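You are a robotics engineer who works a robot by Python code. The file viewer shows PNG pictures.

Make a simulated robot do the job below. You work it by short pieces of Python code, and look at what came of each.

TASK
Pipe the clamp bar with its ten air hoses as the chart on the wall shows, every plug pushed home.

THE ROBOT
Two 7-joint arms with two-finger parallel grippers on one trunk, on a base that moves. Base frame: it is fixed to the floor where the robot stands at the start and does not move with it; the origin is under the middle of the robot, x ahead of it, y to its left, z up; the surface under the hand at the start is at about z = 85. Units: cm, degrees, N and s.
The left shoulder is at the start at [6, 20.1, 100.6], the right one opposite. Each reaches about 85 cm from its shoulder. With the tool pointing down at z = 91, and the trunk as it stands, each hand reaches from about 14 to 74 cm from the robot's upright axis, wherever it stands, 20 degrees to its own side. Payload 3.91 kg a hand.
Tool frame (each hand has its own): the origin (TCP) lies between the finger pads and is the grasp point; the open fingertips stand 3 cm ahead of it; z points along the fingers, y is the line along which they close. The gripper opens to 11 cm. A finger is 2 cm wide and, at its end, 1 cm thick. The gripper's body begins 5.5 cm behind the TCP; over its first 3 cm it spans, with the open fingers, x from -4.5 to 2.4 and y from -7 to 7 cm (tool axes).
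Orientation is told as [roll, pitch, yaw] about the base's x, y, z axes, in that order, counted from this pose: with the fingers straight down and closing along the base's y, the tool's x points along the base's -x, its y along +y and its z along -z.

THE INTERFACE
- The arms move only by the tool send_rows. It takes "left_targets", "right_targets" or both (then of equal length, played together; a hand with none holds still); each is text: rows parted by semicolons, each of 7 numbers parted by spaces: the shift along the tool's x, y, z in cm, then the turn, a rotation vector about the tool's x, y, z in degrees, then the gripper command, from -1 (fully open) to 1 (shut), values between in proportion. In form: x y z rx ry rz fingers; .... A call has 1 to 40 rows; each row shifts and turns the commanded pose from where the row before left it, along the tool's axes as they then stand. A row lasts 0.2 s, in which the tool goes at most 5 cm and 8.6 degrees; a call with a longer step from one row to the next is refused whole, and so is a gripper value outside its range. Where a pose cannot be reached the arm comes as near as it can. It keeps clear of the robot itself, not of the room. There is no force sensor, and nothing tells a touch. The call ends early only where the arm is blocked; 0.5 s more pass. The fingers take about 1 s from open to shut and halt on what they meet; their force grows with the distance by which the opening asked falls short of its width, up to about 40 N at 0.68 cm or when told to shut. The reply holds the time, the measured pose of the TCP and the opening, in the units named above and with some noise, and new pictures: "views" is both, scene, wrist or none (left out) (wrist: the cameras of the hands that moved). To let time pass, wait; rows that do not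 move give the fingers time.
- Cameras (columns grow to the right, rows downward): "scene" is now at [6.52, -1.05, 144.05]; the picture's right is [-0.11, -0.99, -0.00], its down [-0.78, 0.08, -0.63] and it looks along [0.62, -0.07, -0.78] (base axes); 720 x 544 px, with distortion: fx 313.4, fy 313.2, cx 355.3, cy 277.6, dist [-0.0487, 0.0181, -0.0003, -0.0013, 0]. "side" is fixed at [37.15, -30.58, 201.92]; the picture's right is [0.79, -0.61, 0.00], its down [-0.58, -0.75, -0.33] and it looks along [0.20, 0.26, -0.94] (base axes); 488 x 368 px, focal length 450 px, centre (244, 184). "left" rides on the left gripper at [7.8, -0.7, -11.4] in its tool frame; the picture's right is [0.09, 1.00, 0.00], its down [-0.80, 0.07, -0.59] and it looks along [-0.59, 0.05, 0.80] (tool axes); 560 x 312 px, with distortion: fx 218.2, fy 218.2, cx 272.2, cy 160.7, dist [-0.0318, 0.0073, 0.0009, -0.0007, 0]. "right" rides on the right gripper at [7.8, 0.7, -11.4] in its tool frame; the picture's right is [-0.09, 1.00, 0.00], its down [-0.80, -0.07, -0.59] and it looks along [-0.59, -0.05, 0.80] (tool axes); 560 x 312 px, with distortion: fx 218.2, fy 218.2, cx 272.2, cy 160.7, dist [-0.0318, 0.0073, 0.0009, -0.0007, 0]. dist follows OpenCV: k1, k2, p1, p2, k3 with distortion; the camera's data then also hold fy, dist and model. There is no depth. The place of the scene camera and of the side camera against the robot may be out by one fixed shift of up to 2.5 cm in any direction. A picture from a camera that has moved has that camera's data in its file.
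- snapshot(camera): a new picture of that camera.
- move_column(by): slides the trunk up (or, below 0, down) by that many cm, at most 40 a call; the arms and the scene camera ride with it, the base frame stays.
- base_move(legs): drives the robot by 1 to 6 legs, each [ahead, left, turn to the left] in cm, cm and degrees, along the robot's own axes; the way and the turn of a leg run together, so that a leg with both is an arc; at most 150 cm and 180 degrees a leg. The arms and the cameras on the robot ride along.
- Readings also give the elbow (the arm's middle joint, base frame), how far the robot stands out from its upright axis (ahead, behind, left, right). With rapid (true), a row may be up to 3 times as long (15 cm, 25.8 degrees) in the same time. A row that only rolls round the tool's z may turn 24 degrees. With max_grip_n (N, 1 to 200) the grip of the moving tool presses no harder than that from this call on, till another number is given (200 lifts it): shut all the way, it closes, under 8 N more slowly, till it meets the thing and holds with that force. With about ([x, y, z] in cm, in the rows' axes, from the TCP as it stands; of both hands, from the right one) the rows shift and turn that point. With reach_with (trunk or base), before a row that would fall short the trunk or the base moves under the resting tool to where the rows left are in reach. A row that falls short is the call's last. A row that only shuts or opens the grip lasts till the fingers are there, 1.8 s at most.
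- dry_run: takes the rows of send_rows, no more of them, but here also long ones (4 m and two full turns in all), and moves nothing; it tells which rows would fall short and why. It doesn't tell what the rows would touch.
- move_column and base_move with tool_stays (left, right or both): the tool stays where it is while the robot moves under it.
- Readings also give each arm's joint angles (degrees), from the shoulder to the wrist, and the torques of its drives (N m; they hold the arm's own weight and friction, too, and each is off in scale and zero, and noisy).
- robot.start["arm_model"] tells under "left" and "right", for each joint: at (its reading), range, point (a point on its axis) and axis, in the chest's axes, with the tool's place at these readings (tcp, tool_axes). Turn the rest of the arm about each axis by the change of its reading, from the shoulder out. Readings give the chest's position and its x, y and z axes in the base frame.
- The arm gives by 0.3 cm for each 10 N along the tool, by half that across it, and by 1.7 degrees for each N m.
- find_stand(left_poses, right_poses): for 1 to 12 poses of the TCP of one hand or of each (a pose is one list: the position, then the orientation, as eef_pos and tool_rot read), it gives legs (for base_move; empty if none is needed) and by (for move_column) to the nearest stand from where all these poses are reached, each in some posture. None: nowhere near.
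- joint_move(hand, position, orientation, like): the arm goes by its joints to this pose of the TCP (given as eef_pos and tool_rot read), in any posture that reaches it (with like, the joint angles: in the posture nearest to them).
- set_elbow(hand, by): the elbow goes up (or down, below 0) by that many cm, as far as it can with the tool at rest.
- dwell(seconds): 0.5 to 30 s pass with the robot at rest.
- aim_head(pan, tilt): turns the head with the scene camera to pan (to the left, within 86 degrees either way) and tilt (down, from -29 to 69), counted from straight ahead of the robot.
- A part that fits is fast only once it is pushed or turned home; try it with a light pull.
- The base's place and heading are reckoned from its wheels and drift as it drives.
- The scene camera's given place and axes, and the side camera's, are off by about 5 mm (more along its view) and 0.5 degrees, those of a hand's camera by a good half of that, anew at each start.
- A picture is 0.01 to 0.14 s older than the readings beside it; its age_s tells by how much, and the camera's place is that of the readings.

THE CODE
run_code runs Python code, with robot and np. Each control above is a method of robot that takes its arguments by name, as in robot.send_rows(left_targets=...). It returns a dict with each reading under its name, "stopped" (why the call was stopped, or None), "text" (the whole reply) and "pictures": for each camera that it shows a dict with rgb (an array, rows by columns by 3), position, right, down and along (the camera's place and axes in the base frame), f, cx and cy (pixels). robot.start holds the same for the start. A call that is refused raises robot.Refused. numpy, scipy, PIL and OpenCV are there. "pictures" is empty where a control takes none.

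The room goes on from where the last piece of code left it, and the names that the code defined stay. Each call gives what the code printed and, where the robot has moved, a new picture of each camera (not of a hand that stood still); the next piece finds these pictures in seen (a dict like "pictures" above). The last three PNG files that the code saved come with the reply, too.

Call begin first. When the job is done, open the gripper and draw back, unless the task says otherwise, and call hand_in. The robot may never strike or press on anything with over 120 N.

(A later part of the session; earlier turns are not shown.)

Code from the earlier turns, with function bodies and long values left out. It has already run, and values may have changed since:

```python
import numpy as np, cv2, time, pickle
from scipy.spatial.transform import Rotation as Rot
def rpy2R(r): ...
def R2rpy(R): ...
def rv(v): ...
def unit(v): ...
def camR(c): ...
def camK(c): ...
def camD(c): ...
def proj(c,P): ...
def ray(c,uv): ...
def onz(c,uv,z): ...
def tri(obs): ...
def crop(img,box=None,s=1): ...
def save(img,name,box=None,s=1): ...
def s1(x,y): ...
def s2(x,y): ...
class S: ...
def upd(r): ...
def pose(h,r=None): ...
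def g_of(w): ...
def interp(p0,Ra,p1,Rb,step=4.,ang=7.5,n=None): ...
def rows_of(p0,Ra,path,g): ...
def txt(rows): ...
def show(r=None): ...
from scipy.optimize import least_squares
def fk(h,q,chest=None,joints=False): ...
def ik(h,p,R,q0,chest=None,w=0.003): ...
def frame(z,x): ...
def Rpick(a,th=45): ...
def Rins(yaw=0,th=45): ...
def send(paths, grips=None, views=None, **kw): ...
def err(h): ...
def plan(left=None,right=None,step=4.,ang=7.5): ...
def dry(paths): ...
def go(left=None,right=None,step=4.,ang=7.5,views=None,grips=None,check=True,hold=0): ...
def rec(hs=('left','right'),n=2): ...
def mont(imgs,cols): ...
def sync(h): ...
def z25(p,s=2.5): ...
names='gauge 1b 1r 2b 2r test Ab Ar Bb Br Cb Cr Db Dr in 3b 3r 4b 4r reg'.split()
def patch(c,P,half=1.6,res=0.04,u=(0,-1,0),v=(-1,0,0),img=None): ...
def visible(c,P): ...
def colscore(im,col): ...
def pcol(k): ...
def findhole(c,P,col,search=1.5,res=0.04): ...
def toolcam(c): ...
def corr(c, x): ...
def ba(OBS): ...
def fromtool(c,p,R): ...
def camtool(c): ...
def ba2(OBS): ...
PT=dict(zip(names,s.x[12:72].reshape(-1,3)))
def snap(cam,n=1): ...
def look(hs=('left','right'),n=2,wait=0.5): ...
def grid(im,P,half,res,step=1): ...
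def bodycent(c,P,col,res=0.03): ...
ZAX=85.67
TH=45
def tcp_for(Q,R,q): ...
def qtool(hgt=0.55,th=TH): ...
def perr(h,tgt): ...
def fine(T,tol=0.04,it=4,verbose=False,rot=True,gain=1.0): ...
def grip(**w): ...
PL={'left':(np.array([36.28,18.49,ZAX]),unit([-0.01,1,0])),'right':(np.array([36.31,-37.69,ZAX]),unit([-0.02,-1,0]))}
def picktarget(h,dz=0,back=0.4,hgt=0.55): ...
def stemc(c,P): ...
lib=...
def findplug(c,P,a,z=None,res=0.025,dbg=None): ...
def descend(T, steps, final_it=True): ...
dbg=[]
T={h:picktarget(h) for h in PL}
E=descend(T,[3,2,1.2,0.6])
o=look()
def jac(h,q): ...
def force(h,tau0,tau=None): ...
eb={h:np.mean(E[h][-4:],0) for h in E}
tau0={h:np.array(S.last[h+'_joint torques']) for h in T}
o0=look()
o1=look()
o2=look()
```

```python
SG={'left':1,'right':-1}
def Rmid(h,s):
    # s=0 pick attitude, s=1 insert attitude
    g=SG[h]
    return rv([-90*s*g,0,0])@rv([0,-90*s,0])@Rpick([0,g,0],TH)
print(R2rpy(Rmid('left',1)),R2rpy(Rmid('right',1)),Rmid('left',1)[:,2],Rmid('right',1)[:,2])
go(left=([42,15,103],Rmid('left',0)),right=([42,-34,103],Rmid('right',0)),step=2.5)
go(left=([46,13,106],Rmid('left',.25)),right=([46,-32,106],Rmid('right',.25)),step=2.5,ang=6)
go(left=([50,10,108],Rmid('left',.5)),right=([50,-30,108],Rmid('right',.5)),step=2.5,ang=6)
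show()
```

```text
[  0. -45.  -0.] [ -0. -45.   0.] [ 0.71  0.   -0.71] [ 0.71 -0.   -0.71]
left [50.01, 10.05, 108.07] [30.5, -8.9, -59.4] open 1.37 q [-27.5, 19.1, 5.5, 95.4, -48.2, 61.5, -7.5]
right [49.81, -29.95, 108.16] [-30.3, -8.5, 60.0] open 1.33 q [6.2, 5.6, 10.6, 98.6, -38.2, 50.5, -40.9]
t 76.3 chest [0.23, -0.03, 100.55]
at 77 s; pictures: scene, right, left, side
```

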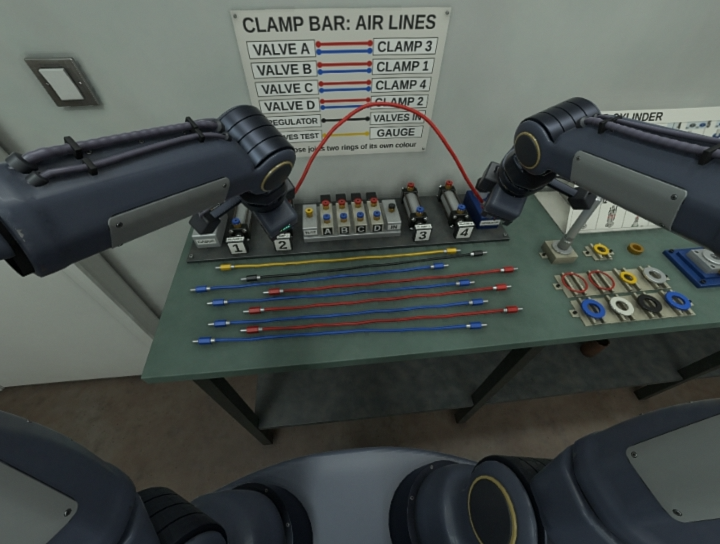

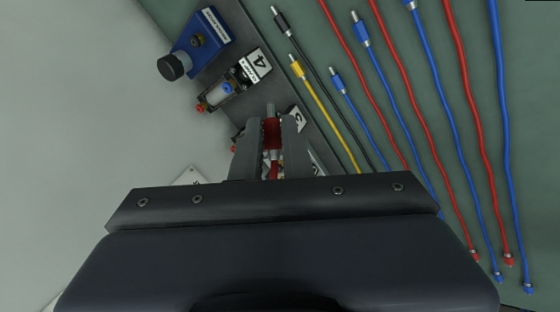

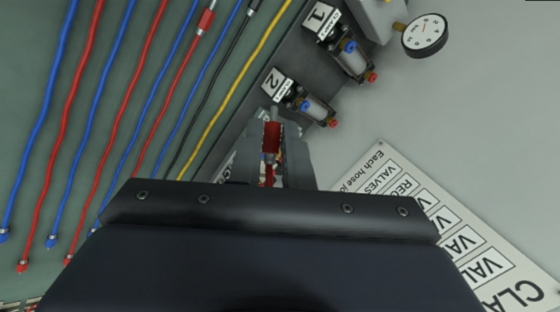

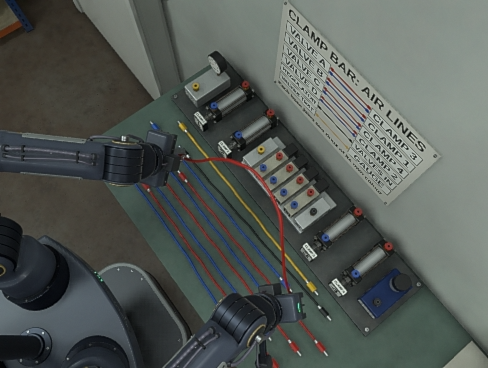

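```python
t_=np.radians(TH); A0=np.array([np.sin(t_),0,np.cos(t_)])
TIP0=qtool(0.55)+A0*(1.6+1.2); print(TIP0)
def at_tip(P,R,tip=None): return np.array(P,float)-R@(TIP0 if tip is None else tip),R
go(left=at_tip([54,4,103],Rins(-50)),right=at_tip([54,-24,103],Rins(50)),step=2.5,ang=6)
go(left=at_tip([54,-2,103],Rins(-50)),right=at_tip([54,-16,103],Rins(50)),step=2,ang=6)
o=look(n=4); show()
ims=[]
for h,k in(('left','right'),('right','left')):
    p,R=pose(k); P=p+R@(TIP0-1.5*A0)
    im=patch(o[h],P,4,0.015,R@np.array([np.cos(t_),0,-np.sin(t_)]),R@A0).copy(); N=(len(im)-1)//2
    im[::4,N]=255; im[N+100,::4]=255; ims.append(im)
save(np.hstack(ims),'a.png')
```

```text
[1.37 0.   4.59]
left [52.43, -0.03, 107.34] [-0.1, -45.0, -50.1] open 1.37 q [-10.3, 22.6, 16.7, 95.7, -5.7, 31.0, -27.2]
right [52.5, -17.68, 107.19] [-0.3, -45.0, 50.1] open 1.33 q [14.7, 13.0, 16.1, 96.1, 16.9, 44.6, -64.4]
t 81.8 chest [0.27, -0.03, 100.55]
at 82 s; pictures: scene, right, left, side, a.png
```

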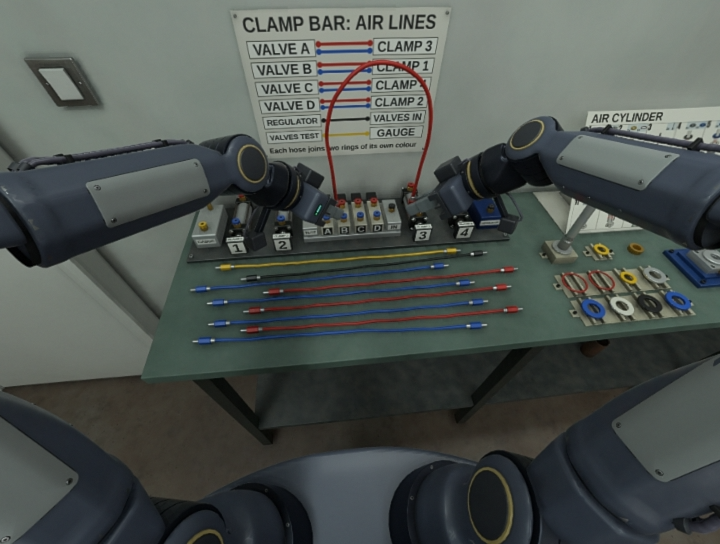

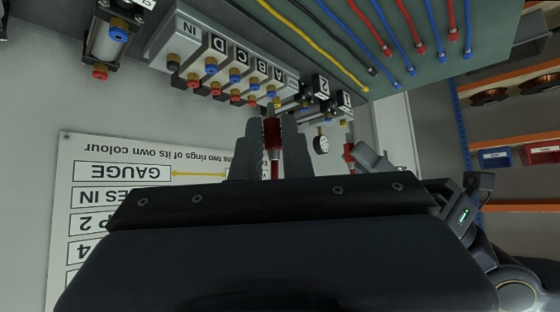

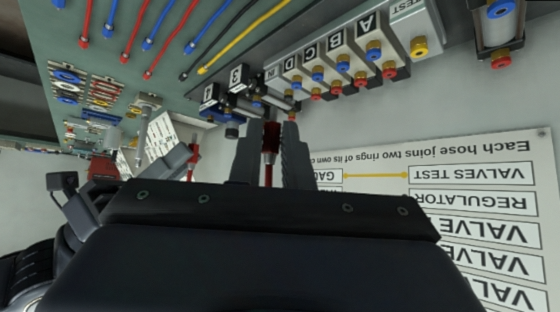

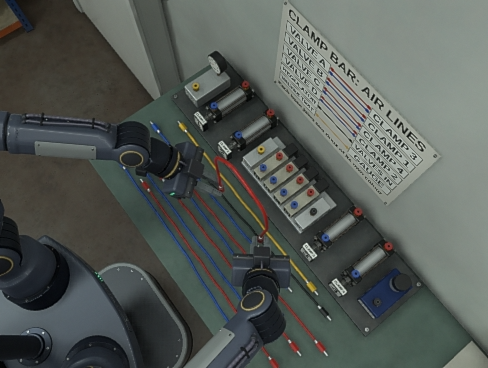

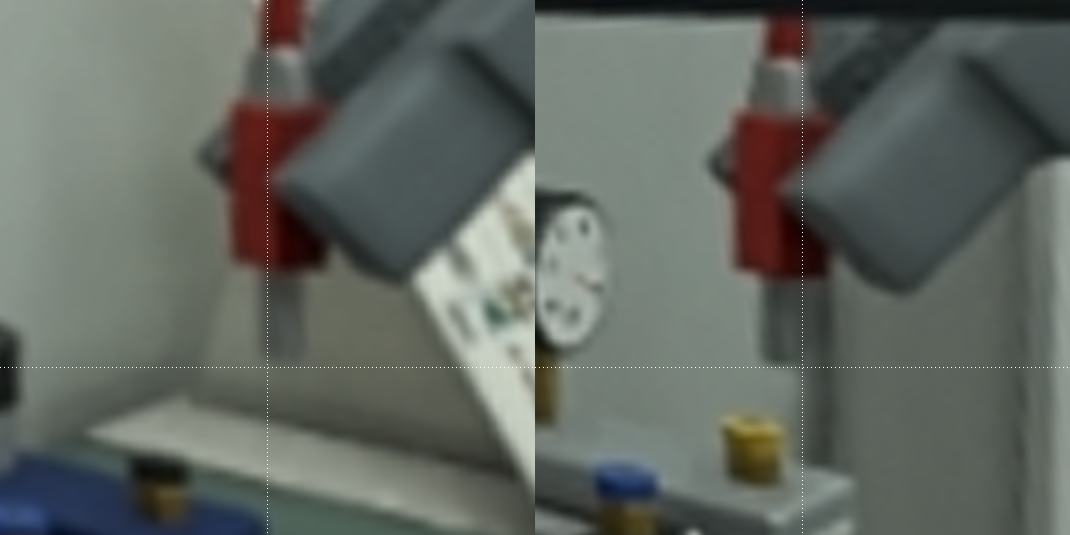

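```python
UPT=np.array([np.cos(t_),0,-np.sin(t_)])
TIP={h:qtool(0.6)+A0*2.75 for h in SG}
go(left=at_tip([56,0.3,102],Rins(-25)),right=at_tip([58,-22,102],Rins(25)),step=2.5,ang=6)
go(left=at_tip([62,0.3,100],Rins(0)),right=at_tip([66,-23.6,100],Rins(0)),step=2.5,ang=6)
PORT={'left':'Ar','right':'3r'}; YAW={'left':0,'right':0}
def instarget(h,dz=0,dxy=(0,0)): return at_tip(PT[PORT[h]]+[dxy[0],dxy[1],dz],Rins(YAW[h]),TIP[h])
go(**{h:instarget(h,5) for h in PORT},step=2.5)
T={h:instarget(h) for h in PORT}
E=descend(T,[3.5,2.5,1.5])
for h in E: print(np.array(E[h]))
o=look(n=3); show()
def mark(c,pts,box,s):
    im=crop(c['rgb'],box,s).copy()
    for P,col in pts:
        u=(proj(c,P)-np.array(box[:2])+.5)*s-.5
        cv2.drawMarker(im,tuple(int(round(v)) for v in u),col,cv2.MARKER_CROSS,9,1)
    return im
def tipw(h,c=None):
    p,R=c['tool'] if c else pose(h); return p+R@TIP[h]
save(np.vstack([mark(o[h],[(PT[k],(255,255,0)) for k in names]+[(tipw(h),(0,255,0))],(130,40,420,160),5)[::-1,::-1] for h in o]),'a.png')
```

```text
[[ 0.11 -0.14 -0.09 -0.21  0.2   0.29]
 [-0.   -0.06 -0.    0.21  0.1   0.11]
 [-0.01  0.16  0.06 -0.14 -0.35 -0.04]
 [-0.12 -0.02  0.09 -0.19 -0.32 -0.02]]
[[-0.18  0.05  0.06  0.07 -0.2   0.07]
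 [-0.25 -0.    0.15 -0.14  0.2   0.26]
 [-0.13  0.04  0.15 -0.39  0.1  -0.29]
 [ 0.   -0.04  0.01  0.13  0.03  0.2 ]]
left [71.39, 0.25, 98.02] [-0.2, -45.3, 0.0] open 1.37 q [-35.7, 57.4, -23.9, 62.8, -28.5, 29.3, 41.2]
right [77.77, -23.68, 97.79] [0.4, -45.0, -0.1] open 1.33 q [-4.8, 52.6, -9.2, 53.0, -16.4, 29.7, 4.7]
t 90.8 chest [0.33, -0.11, 100.55]
at 91 s; pictures: scene, right, left, side, a.png
```

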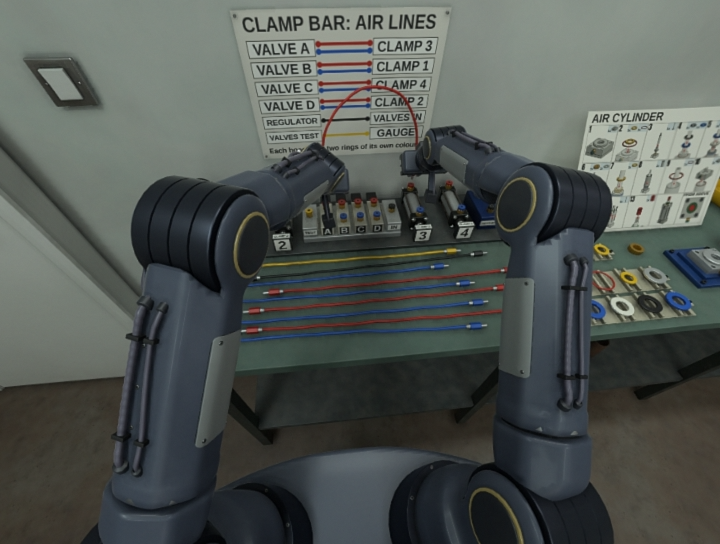

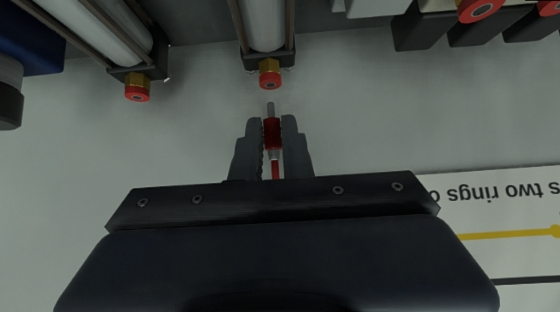

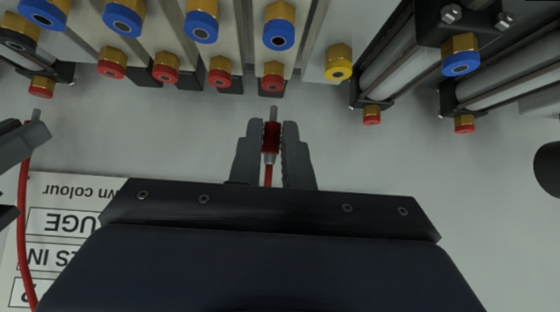

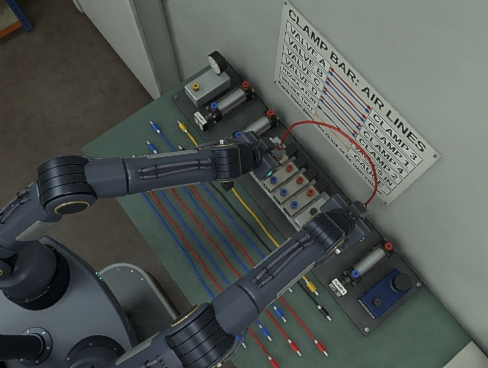

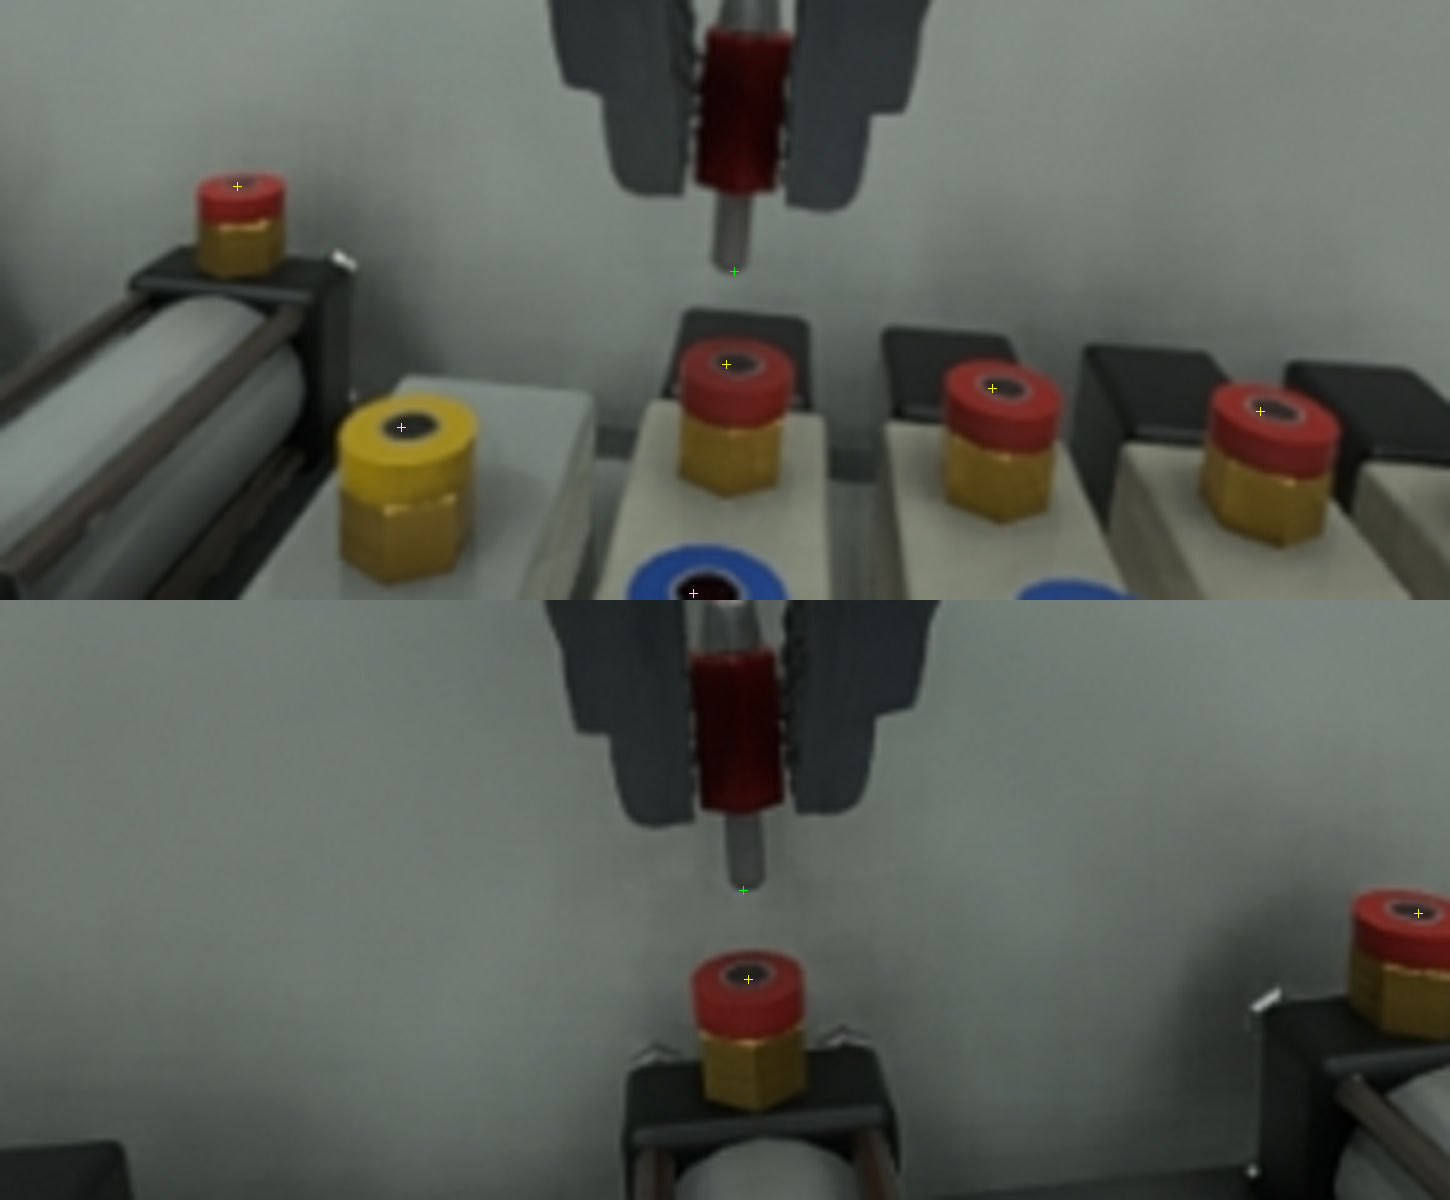

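```python
lib = r'''
USED=set()
def locate(c,verbose=False):
    ob=[]
    for k in names:
        if k in USED: continue
        P=PT[k]
        if not visible(c,P): continue
        d=P-c['position']; D=np.linalg.norm(d)
        if D>26 or -d[2]/D<0.3: continue
        uv,q=findhole(c,P,pcol(k),search=0.7)
        if q>0.62: ob.append((k,uv,q))
    if not ob: return c,[],None
    Pm=np.array([PT[k] for k,_,_ in ob]); U=np.array([u for _,u,_ in ob])
    def moved(x):
        p,R=c['tool']; d=dict(c); W=rv(x[3:]); d['position']=p+x[:3]+W@(c['position']-p)
        d['right'],d['down'],d['along']=camR(c)@W.T; d['tool']=(p+x[:3],W@R); return d
    def f(x): return np.r_[((proj(moved(x),Pm)-U)/0.2).ravel(),x[:3]/0.08,x[3:]/0.2]
    s=least_squares(f,np.zeros(6),loss='soft_l1',f_scale=2)
    if verbose: print('  locate',[k for k,_,_ in ob],s.x,'rms px %.2f'%(np.sqrt((s.fun[:-6]**2).mean())*.2))
    return moved(s.x),ob,s.x
def stemfit(h,c,dbg=None):
    p,R=c['tool']; res=0.02; a=R@A0
    im=patch(c,p+R@TIP[h],1.6,res,R[:,1],a); s=im.astype(np.float32).mean(2); N=80
    gx=np.abs(np.gradient(s[N-40:N-12].mean(0)))
    w=15; sc=np.array([min(gx[j-w-1:j-w+2].mean(),gx[j+w-1:j+w+2].mean()) for j in range(N-14,N+15)])
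    j=N-14+sc.argmax()
    def cen(g,i,r=6):
        k=np.arange(i-r,i+r+1); v=np.clip(g[k]-0.3*g[k].max(),0,None); return (k*v).sum()/v.sum()
    l,r=cen(gx,j-w),cen(gx,j+w); y=((l+r)/2-N)*res
    gy=np.abs(np.gradient(s[:,j-5:j+6].mean(1))); i=N-20+gy[N-20:N+20].argmax(); e=(cen(gy,i)-N)*res
    if dbg is not None:
        im=im.copy(); im[::3,int(round(l))]=(0,255,0); im[::3,int(round(r))]=(0,255,0); im[int(round(e/res+N)),::3]=(0,255,0); dbg.append(im)
    return y,e,(r-l)*res
'''
open('lib7.py','w').write(lib); exec(lib)
dbg=[]
for h in o:
    y,e,w=stemfit(h,o[h],dbg); print(h,'stem y,end,width',y,e,w)
    c,ob,x=locate(o[h],True)
    tp=TIP[h]+[0,y,0]+(e-0.08)*A0
    print('  tip-port',c['tool'][0]+c['tool'][1]@tp-PT[PORT[h]])
save(np.hstack(dbg),'a.png',s=3)
```

```text
left stem y,end,width 0.08290163863043574 0.03774167020478245 0.5666382144011997
  locate ['2b', 'test', 'Ab', 'Ar', 'Bb', 'Br', 'Cb', 'Cr', 'Db', 'Dr', 'in'] [ 0.12  0.17 -0.11 -0.03 -0.03 -0.06] rms px 0.07
  tip-port [-0.    0.22  1.57]
right stem y,end,width -0.06181602250239905 0.008479097066350789 0.6006333422159977
  locate ['3r', '4r'] [-0.09  0.   -0.03 -0.1   0.05 -0.02] rms px 0.05
  tip-port [ 0.14 -0.1   1.43]
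at 91 s; pictures: a.png
```

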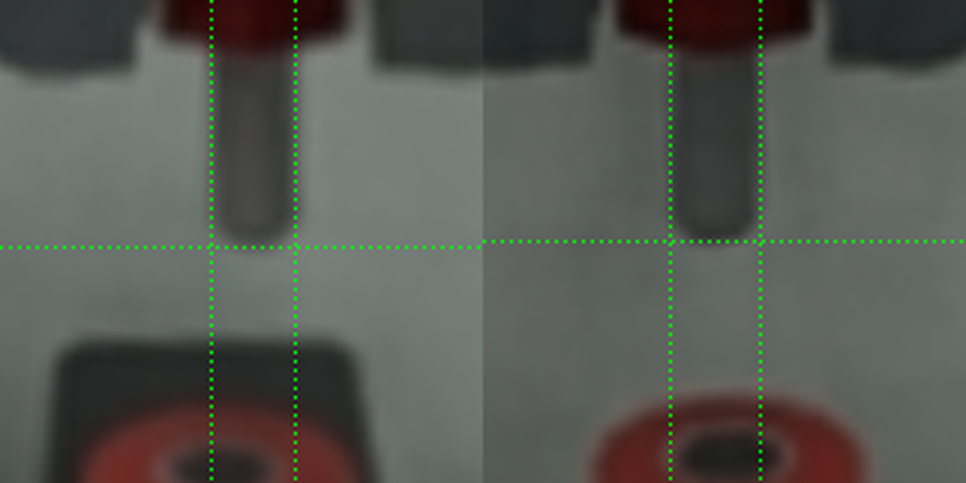

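```python
TIP['left']=TIP['left']+[0,0.08,0]-0.04*A0; TIP['right']=TIP['right']+[0,-0.06,0]-0.07*A0
def tipoff(h,c=None,verbose=True):
    c=c or look((h,),2,0.5)[h]
    c2,ob,x=locate(c,verbose); p,R=c2['tool']
    return p+R@TIP[h]-PT[PORT[h]],c2,ob
def shift(**d): return go(**{h:(S.cmd[h][0]+np.array(v,float),None) for h,v in d.items()},step=0.5,check=False,hold=1)
d={h:tipoff(h,o[h])[0] for h in o}
shift(**{h:np.array([0,0,0.5])-d[h] for h in d})
o=look(n=3)
for h in o:
    d[h],o[h],_=tipoff(h,o[h]); print(h,d[h],tipw(h)-PT[PORT[h]],err(h))
save(np.hstack([mark(o[h],[(PT[k],(255,255,0)) for k in names]+[(tipw(h,o[h]),(0,255,0))],(240,65,305,135),10)[::-1,::-1] for h in o]),'a.png')
```

```text
locate ['2b', 'test', 'Ab', 'Ar', 'Bb', 'Br', 'Cb', 'Cr', 'Db', 'Dr', 'in'] [ 0.12  0.17 -0.11 -0.03 -0.03 -0.06] rms px 0.07
  locate ['3r', '4r'] [-0.09  0.   -0.03 -0.1   0.05 -0.02] rms px 0.05
  locate ['2b', 'test', 'Ab', 'Ar', 'Bb', 'Br', 'Cb', 'Cr', 'Db', 'Dr', 'in'] [ 0.03 -0.06  0.05 -0.01  0.21 -0.15] rms px 0.57
left [ 0.02 -0.14  0.47] [ 0.01 -0.07  0.43] [ 0.04  0.06 -0.05 -0.19  0.08  0.08]
  locate ['Dr', '3r', '4r'] [ 0.07  0.04 -0.01 -0.07  0.15 -0.04] rms px 0.23
right [0.03 0.02 0.5 ] [-0.03 -0.01  0.51] [-0.08 -0.04 -0.01  0.13  0.03  0.2 ]
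at 92 s; pictures: scene, right, left, side, a.png
```

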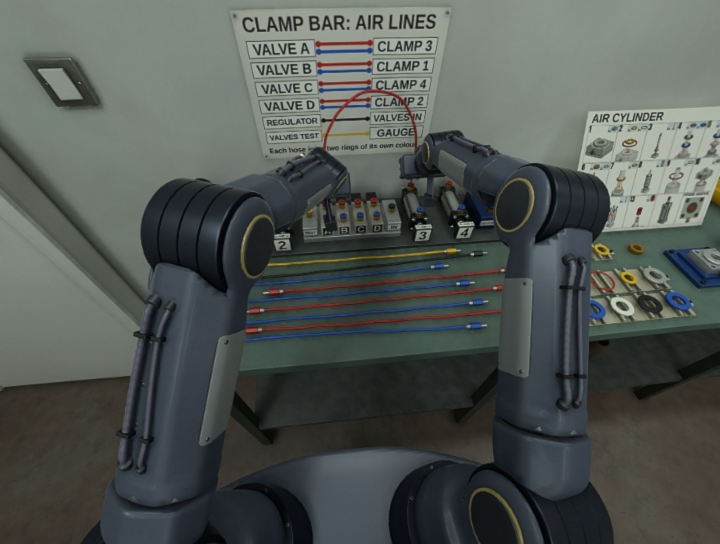

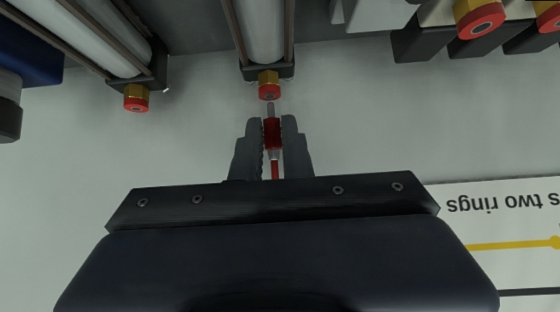

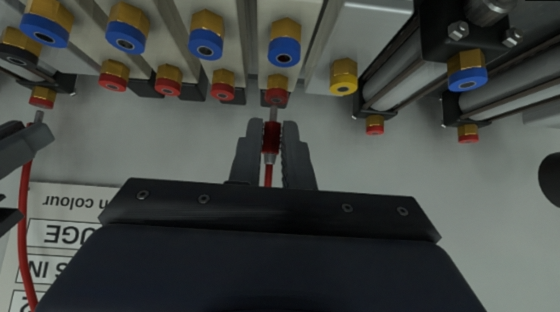

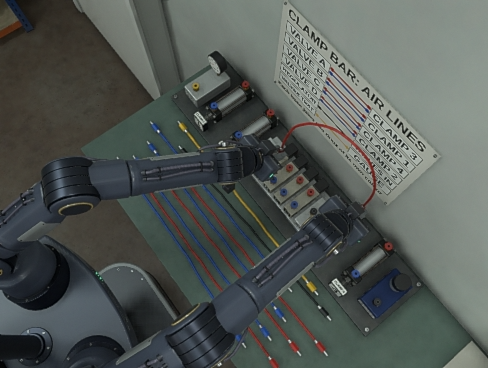

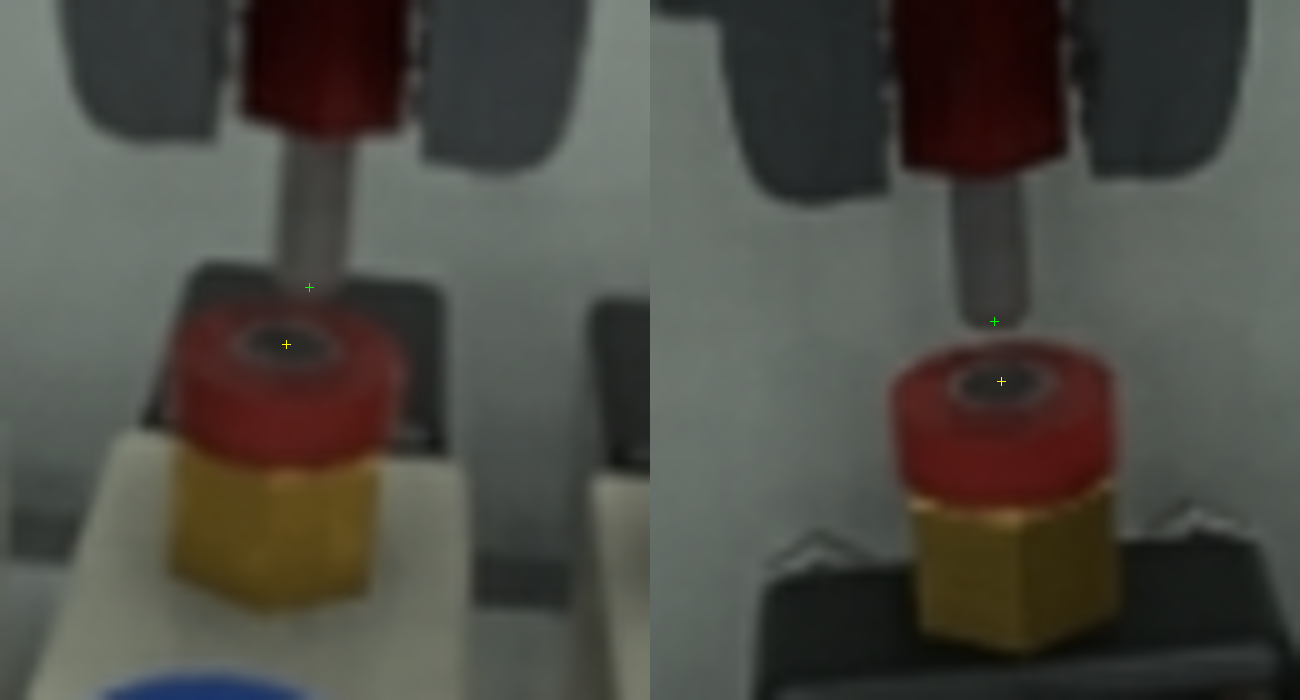

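```python
h='right'
shift(right=[-0.02,-0.02,-0.25]); tau0[h]=np.array(S.last[h+'_joint torques'])
ims=[]
for i in range(9):
    shift(right=[0,0,-0.2])
    F=force(h,tau0[h]); print(i,tipw(h)-PT[PORT[h]],'cmd',(S.cmd[h][0]+S.cmd[h][1]@TIP[h]-PT[PORT[h]])[2].round(2),'F',F,err(h)[3:])
    ims.append(crop(snap(h)['rgb'],(250,75,295,150),6)[::-1,::-1])
    if F[2]>12: break
save(mont(ims,5),'a.png')
```

```text
0 [-0.01 -0.08  0.17] cmd 0.07 F [1.46 0.06 0.02] [0.13 0.03 0.2 ]
1 [ 0.03 -0.08 -0.01] cmd -0.13 F [-1.52  0.19  0.81] [0.13 0.03 0.2 ]
2 [-0.04  0.04 -0.07] cmd -0.33 F [ 1.2  -0.65  0.79] [ 0.13 -0.07  0.2 ]
3 [-0.07  0.12 -0.27] cmd -0.53 F [ 3.51 -1.25  2.31] [ 0.06 -0.27  0.13]
4 [-0.01 -0.01 -0.39] cmd -0.73 F [ 0.3  -1.19  3.76] [-0.01 -0.27  0.06]
5 [ 0.   -0.05 -0.42] cmd -0.93 F [ 3.93 -1.52  4.89] [ 0.06 -0.57  0.13]
6 [-0.02  0.02 -0.78] cmd -1.13 F [ 3.82 -1.44  4.28] [ 0.06 -0.57  0.13]
7 [-0.02  0.03 -0.81] cmd -1.33 F [ 2.76 -1.73  6.47] [ 0.13 -0.67  0.1 ]
8 [-0.07  0.01 -0.82] cmd -1.53 F [ 1.85 -1.54  9.19] [ 0.06 -0.77  0.13]
at 99 s; pictures: scene, right, side, a.png
```

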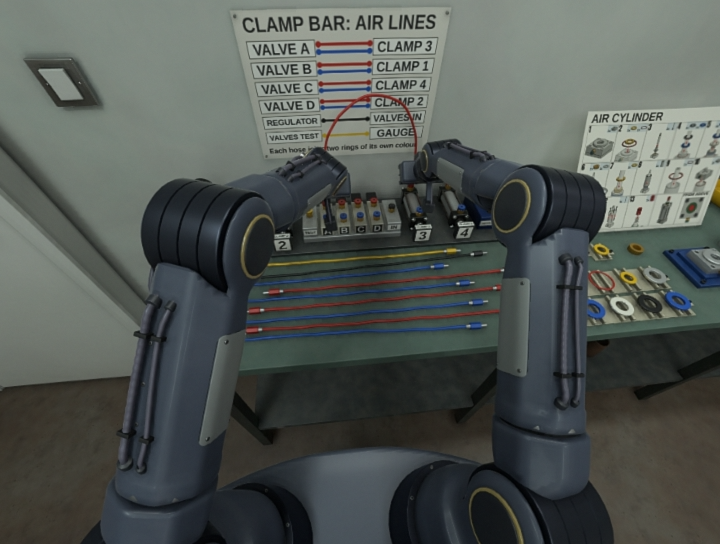

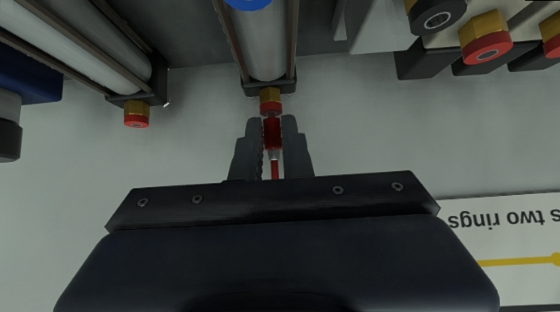

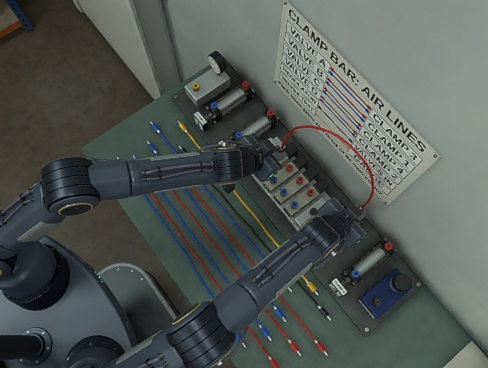

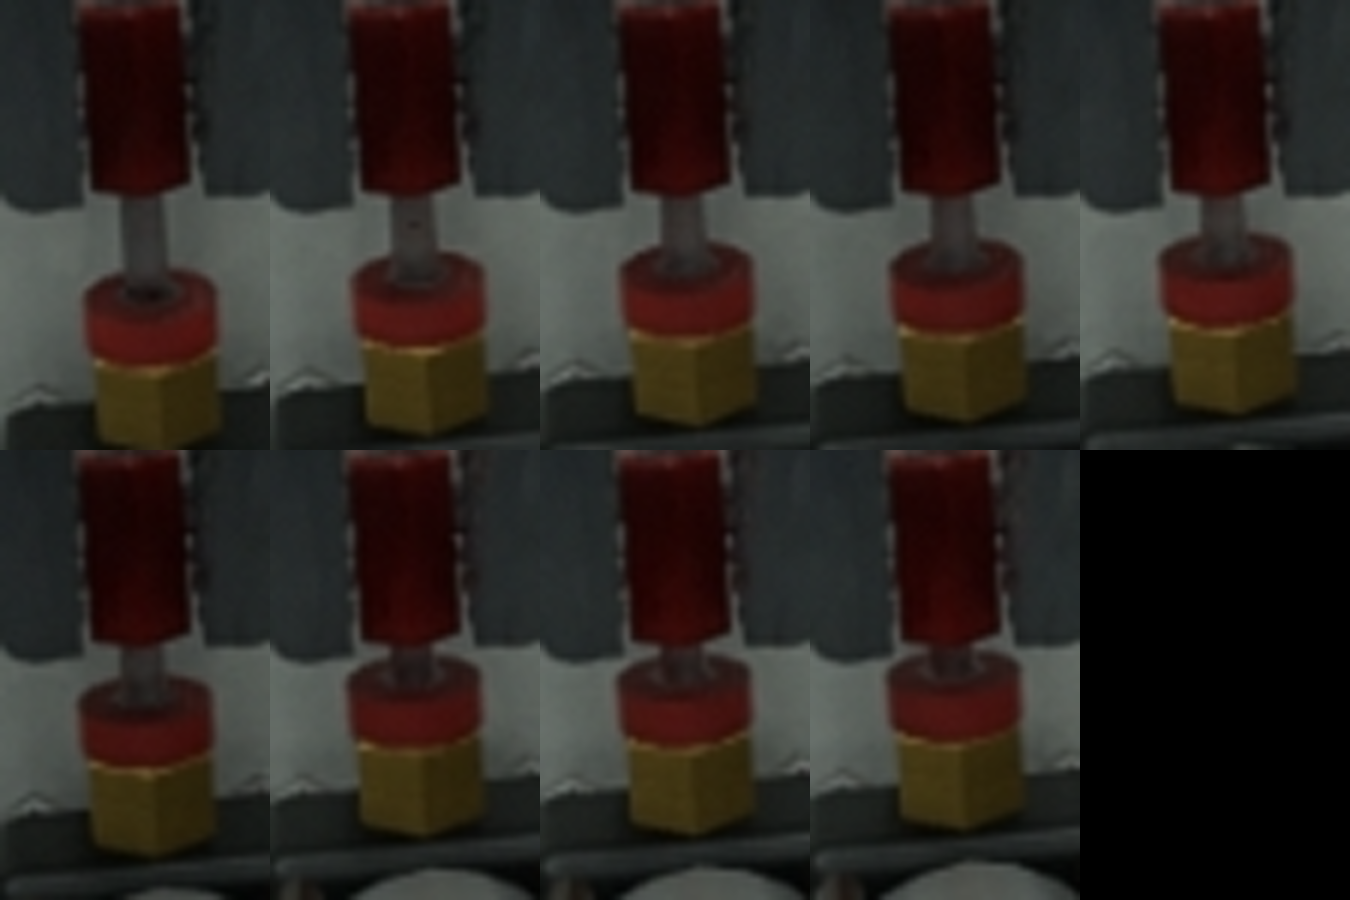

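```python
ims=[]
for i in range(10):
    shift(right=[0,0,-0.2])
    F=force(h,tau0[h]); print(i,tipw(h)-PT[PORT[h]],'cmd',(S.cmd[h][0]+S.cmd[h][1]@TIP[h]-PT[PORT[h]])[2].round(2),'F',F,err(h)[3:],S.last['right_opening'],S.last['chest position'])
    ims.append(crop(snap(h)['rgb'],(250,85,295,160),6)[::-1,::-1])
    if F[2]>22: break
save(mont(ims,5),'a.png')
```

```text
0 [-0.14  0.09 -0.82] cmd -1.73 F [-0.59 -0.54 10.87] [ 0.06 -0.77  0.13] 1.33 [0.16, -0.18, 100.69]
1 [-0.1  -0.09 -0.97] cmd -1.93 F [-1.68 -1.58 13.62] [ 0.06 -0.97  0.13] 1.33 [0.13, -0.18, 100.7]
2 [-0.02  0.01 -1.25] cmd -2.13 F [ 1.55 -1.87  9.81] [-0.08 -0.67  0.08] 1.33 [0.17, -0.19, 100.68]
3 [-0.02  0.01 -1.25] cmd -2.33 F [-0.74 -1.91 12.99] [-0.08 -0.77  0.08] 1.33 [0.14, -0.18, 100.7]
4 [-0.03  0.01 -1.25] cmd -2.53 F [ 0.06 -1.99 15.87] [-0.08 -0.87 -0.02] 1.33 [0.11, -0.18, 100.7]
5 [-0.02  0.02 -1.25] cmd -2.73 F [-0.87 -2.45 18.81] [ 0.05 -1.07  0.13] 1.33 [-0.0, 0.08, 100.57]
6 [-0.01  0.03 -1.25] cmd -2.93 F [ 0.31 -1.19 20.61] [ 0.12 -1.27  0.1 ] 1.33 [-0.03, 0.1, 100.57]
7 [ 0.01  0.02 -1.26] cmd -3.13 F [-3.69 -2.74 24.69] [ 0.05 -1.67  0.03] 1.33 [0.07, 0.01, 100.64]
at 103 s; pictures: scene, right, side, a.png
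```

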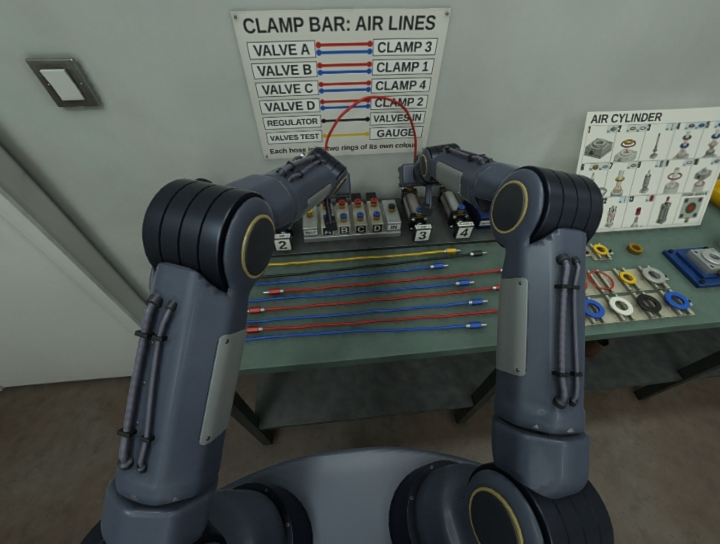

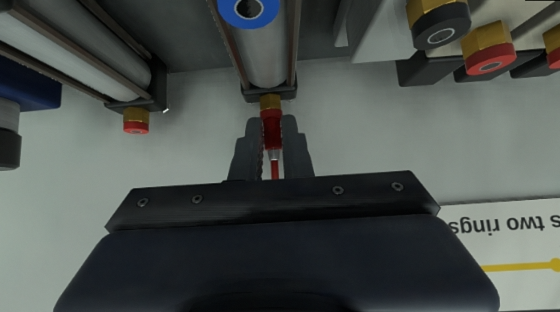

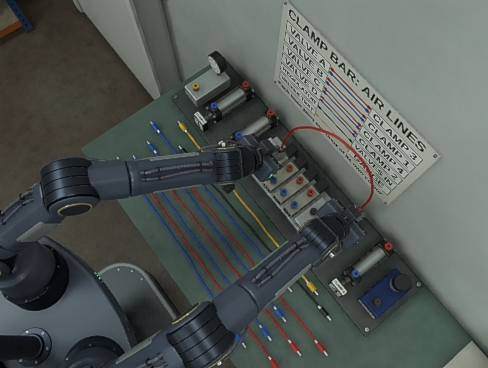

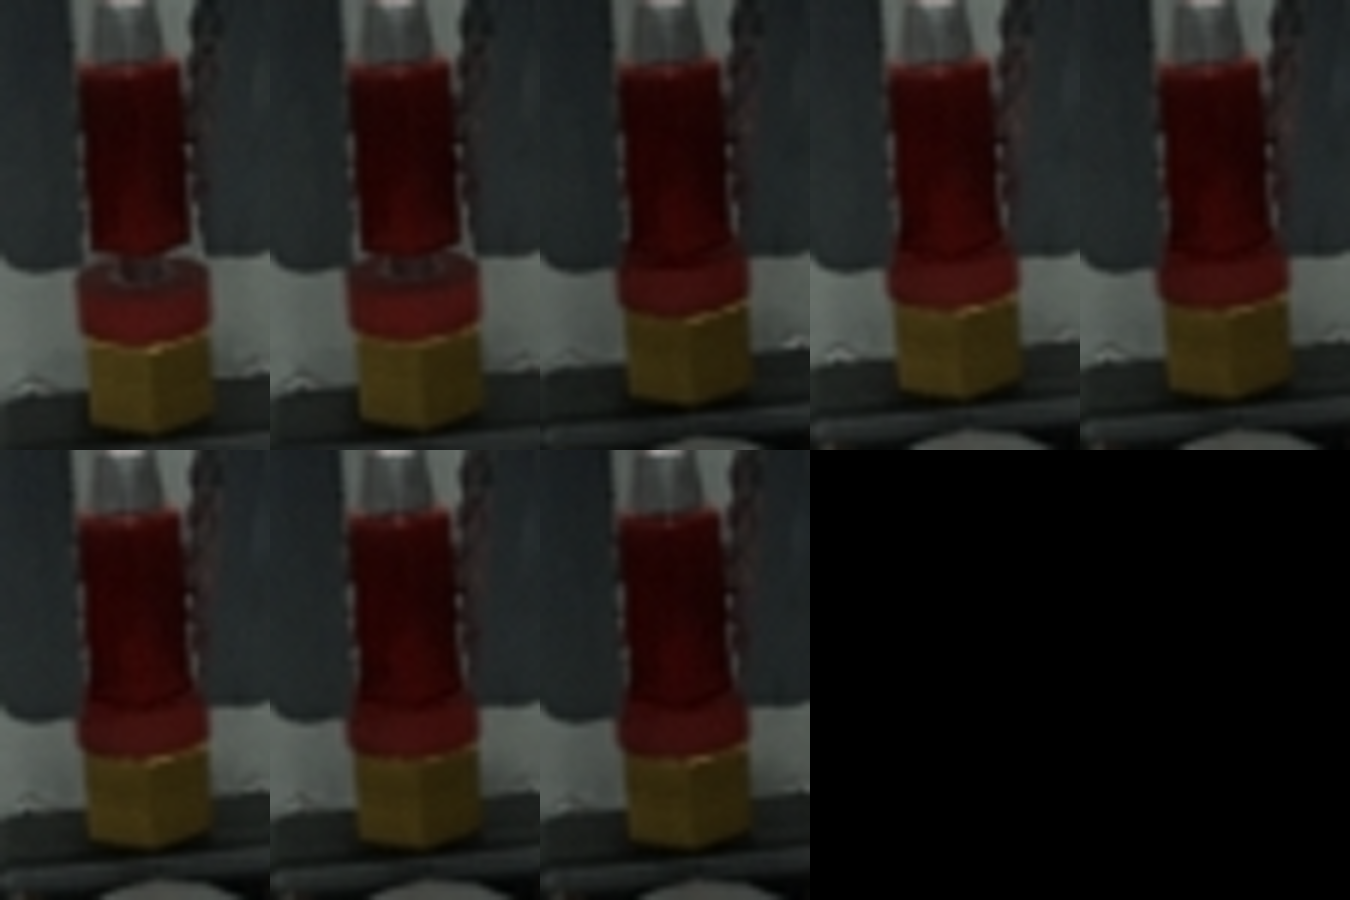

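```python
ims=[]
def cmdz(h): return (S.cmd[h][0]+S.cmd[h][1]@TIP[h]-PT[PORT[h]])[2]
for z in(-2,-1.4,-1.2,-1.0,-0.8,-1.35):
    shift(right=[0,0,z-cmdz(h)])
    F=force(h,tau0[h]); print(tipw(h)-PT[PORT[h]],'cmd',cmdz(h).round(2),'F',F,err(h)[3:])
    ims.append(crop(snap(h)['rgb'],(250,85,295,160),6)[::-1,::-1])
save(mont(ims,6),'a.png')
```

```text
[ 0.01  0.02 -1.26] cmd -2.0 F [ 4.1  -2.23  8.04] [-0.01 -0.77  0.06]
[-0.08 -0.04 -1.34] cmd -1.4 F [ 3.29 -1.44 -1.3 ] [-0.01 -0.07  0.06]
[-0.09 -0.05 -1.34] cmd -1.2 F [ 4.7  -1.5  -3.88] [-0.08  0.23 -0.01]
[-0.09 -0.04 -1.34] cmd -1.0 F [ 5.6  -1.45 -6.89] [-0.01  0.33  0.06]
[-0.1  -0.04 -1.33] cmd -0.8 F [ 5.5  -1.48 -9.3 ] [0.06 0.53 0.13]
[-0.08 -0.04 -1.32] cmd -1.35 F [ 6.35 -1.45 -1.76] [ 0.06 -0.07  0.13]
at 107 s; pictures: scene, side, a.png
```

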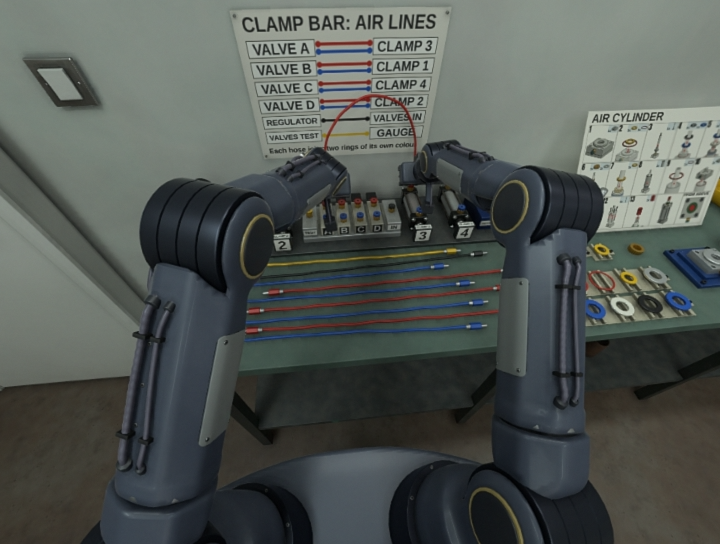

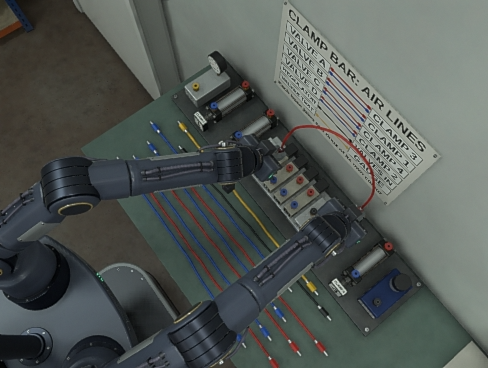

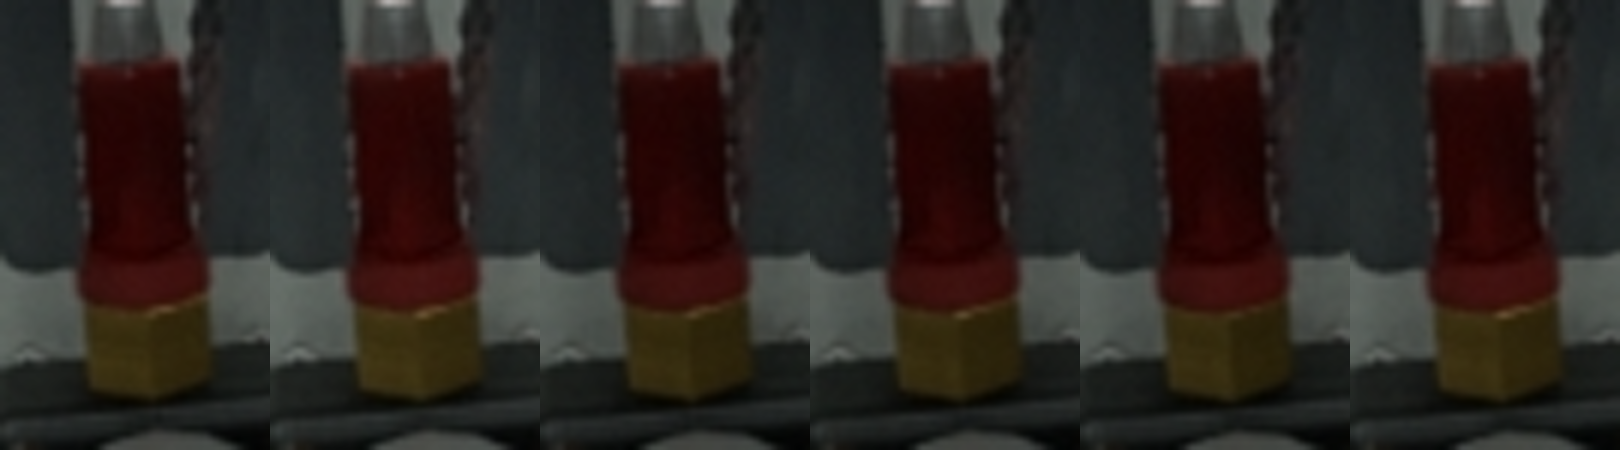

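```python
lib = r'''
def cmdz(h): return (S.cmd[h][0]+S.cmd[h][1]@TIP[h]-PT[PORT[h]])[2]
def tipw(h,c=None):
    p,R=c['tool'] if c else pose(h); return p+R@TIP[h]
def closeup(h,c=None,s=6): return crop((c or snap(h,2))['rgb'],(250,80,295,160),s)[::-1,::-1]
def align(h,z=0.5,tol=0.06,it=4):
    for i in range(it+1):
        d,c,ob=tipoff(h,verbose=False)
        print('  align',h,d,[k for k,_,_ in ob])
        if (np.abs(d[:2]).max()<tol and abs(d[2]-z)<0.15) or i==it: break
        e=np.array([0,0,z])-d
        e[:2]*=0.75
        shift(**{h:e})
    return d,c
def push(h,d,fmax=21):
    shift(**{h:[-d[0]*.7,-d[1]*.7,0.2-d[2]]}); t0=np.array(S.last[h+'_joint torques'])
    z0=cmdz(h)-0.2; m0=err(h)[2]; log=[]; ims=[]
    for i in range(22):
        shift(**{h:[0,0,-0.25]})
        F=force(h,t0); z=(tipw(h)-PT[PORT[h]])[2]; log.append((cmdz(h)-z0,z,*F))
        if F[2]>8.5 and z>-0.35:
            print('RIM?',np.array(log)); ims.append(closeup(h)); shift(**{h:[0,0,z0+0.6-cmdz(h)]}); return False,ims
        if F[2]>fmax: break
    log=np.array(log); print('  z ',log[:,1]); print('  Fz',log[:,4].round(0)); print('  Fx',log[:,2].round(0)); print('  Fy',log[:,3].round(0))
    zp=z; ims.append(closeup(h))
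    shift(**{h:[0,0,z0-1.4-cmdz(h)]})
    for i in range(8):
        F=force(h,t0)
        if F[2]<-6.5 or cmdz(h)-z0>-0.6: break
        shift(**{h:[0,0,0.2]})
    z=(tipw(h)-PT[PORT[h]])[2]; ims.append(closeup(h))
    ok=F[2]<-6 and z<-1.05
    print('  pushed z %.2f; pull %.1f N z %.2f ok=%s'%(zp,F[2],z,ok))
    shift(**{h:[0,0,z0-1.4-cmdz(h)]})
    if ok: USED.add(PORT[h])
    return ok,ims
'''
open('lib8.py','w').write(lib); exec(lib)
USED.add('3r')
d,c=align('left'); ims=[closeup('left',c)]
ok,im2=push('left',d); ims+=im2
save(mont(ims,3),'a.png')
```

```text
align left [-0.01 -0.12  0.47] ['2b', 'test', 'Ab', 'Bb', 'Br', 'Cb', 'Cr', 'Db', 'Dr', 'in']
  align left [0.04 0.01 0.45] ['2b', 'test', 'Ab', 'Ar', 'Bb', 'Br', 'Cb', 'Cr', 'Db', 'Dr', 'in']
  z  [ 0.04 -0.29 -0.32 -0.47 -0.72 -0.77 -0.92 -1.   -1.48 -1.48 -1.49 -1.49]
  Fz [-1.  1.  2.  5.  5.  7. 11. 13. 10. 14. 19. 23.]
  Fx [ 2. -1. -1. -2. -2. -1. -2. -3. -1. -3. -4. -4.]
  Fy [-0.  1.  1.  3.  3.  3.  3.  2.  1.  2.  4.  5.]
  pushed z -1.49; pull -8.3 N z -1.41 ok=True
at 118 s; pictures: scene, left, side, a.png
```

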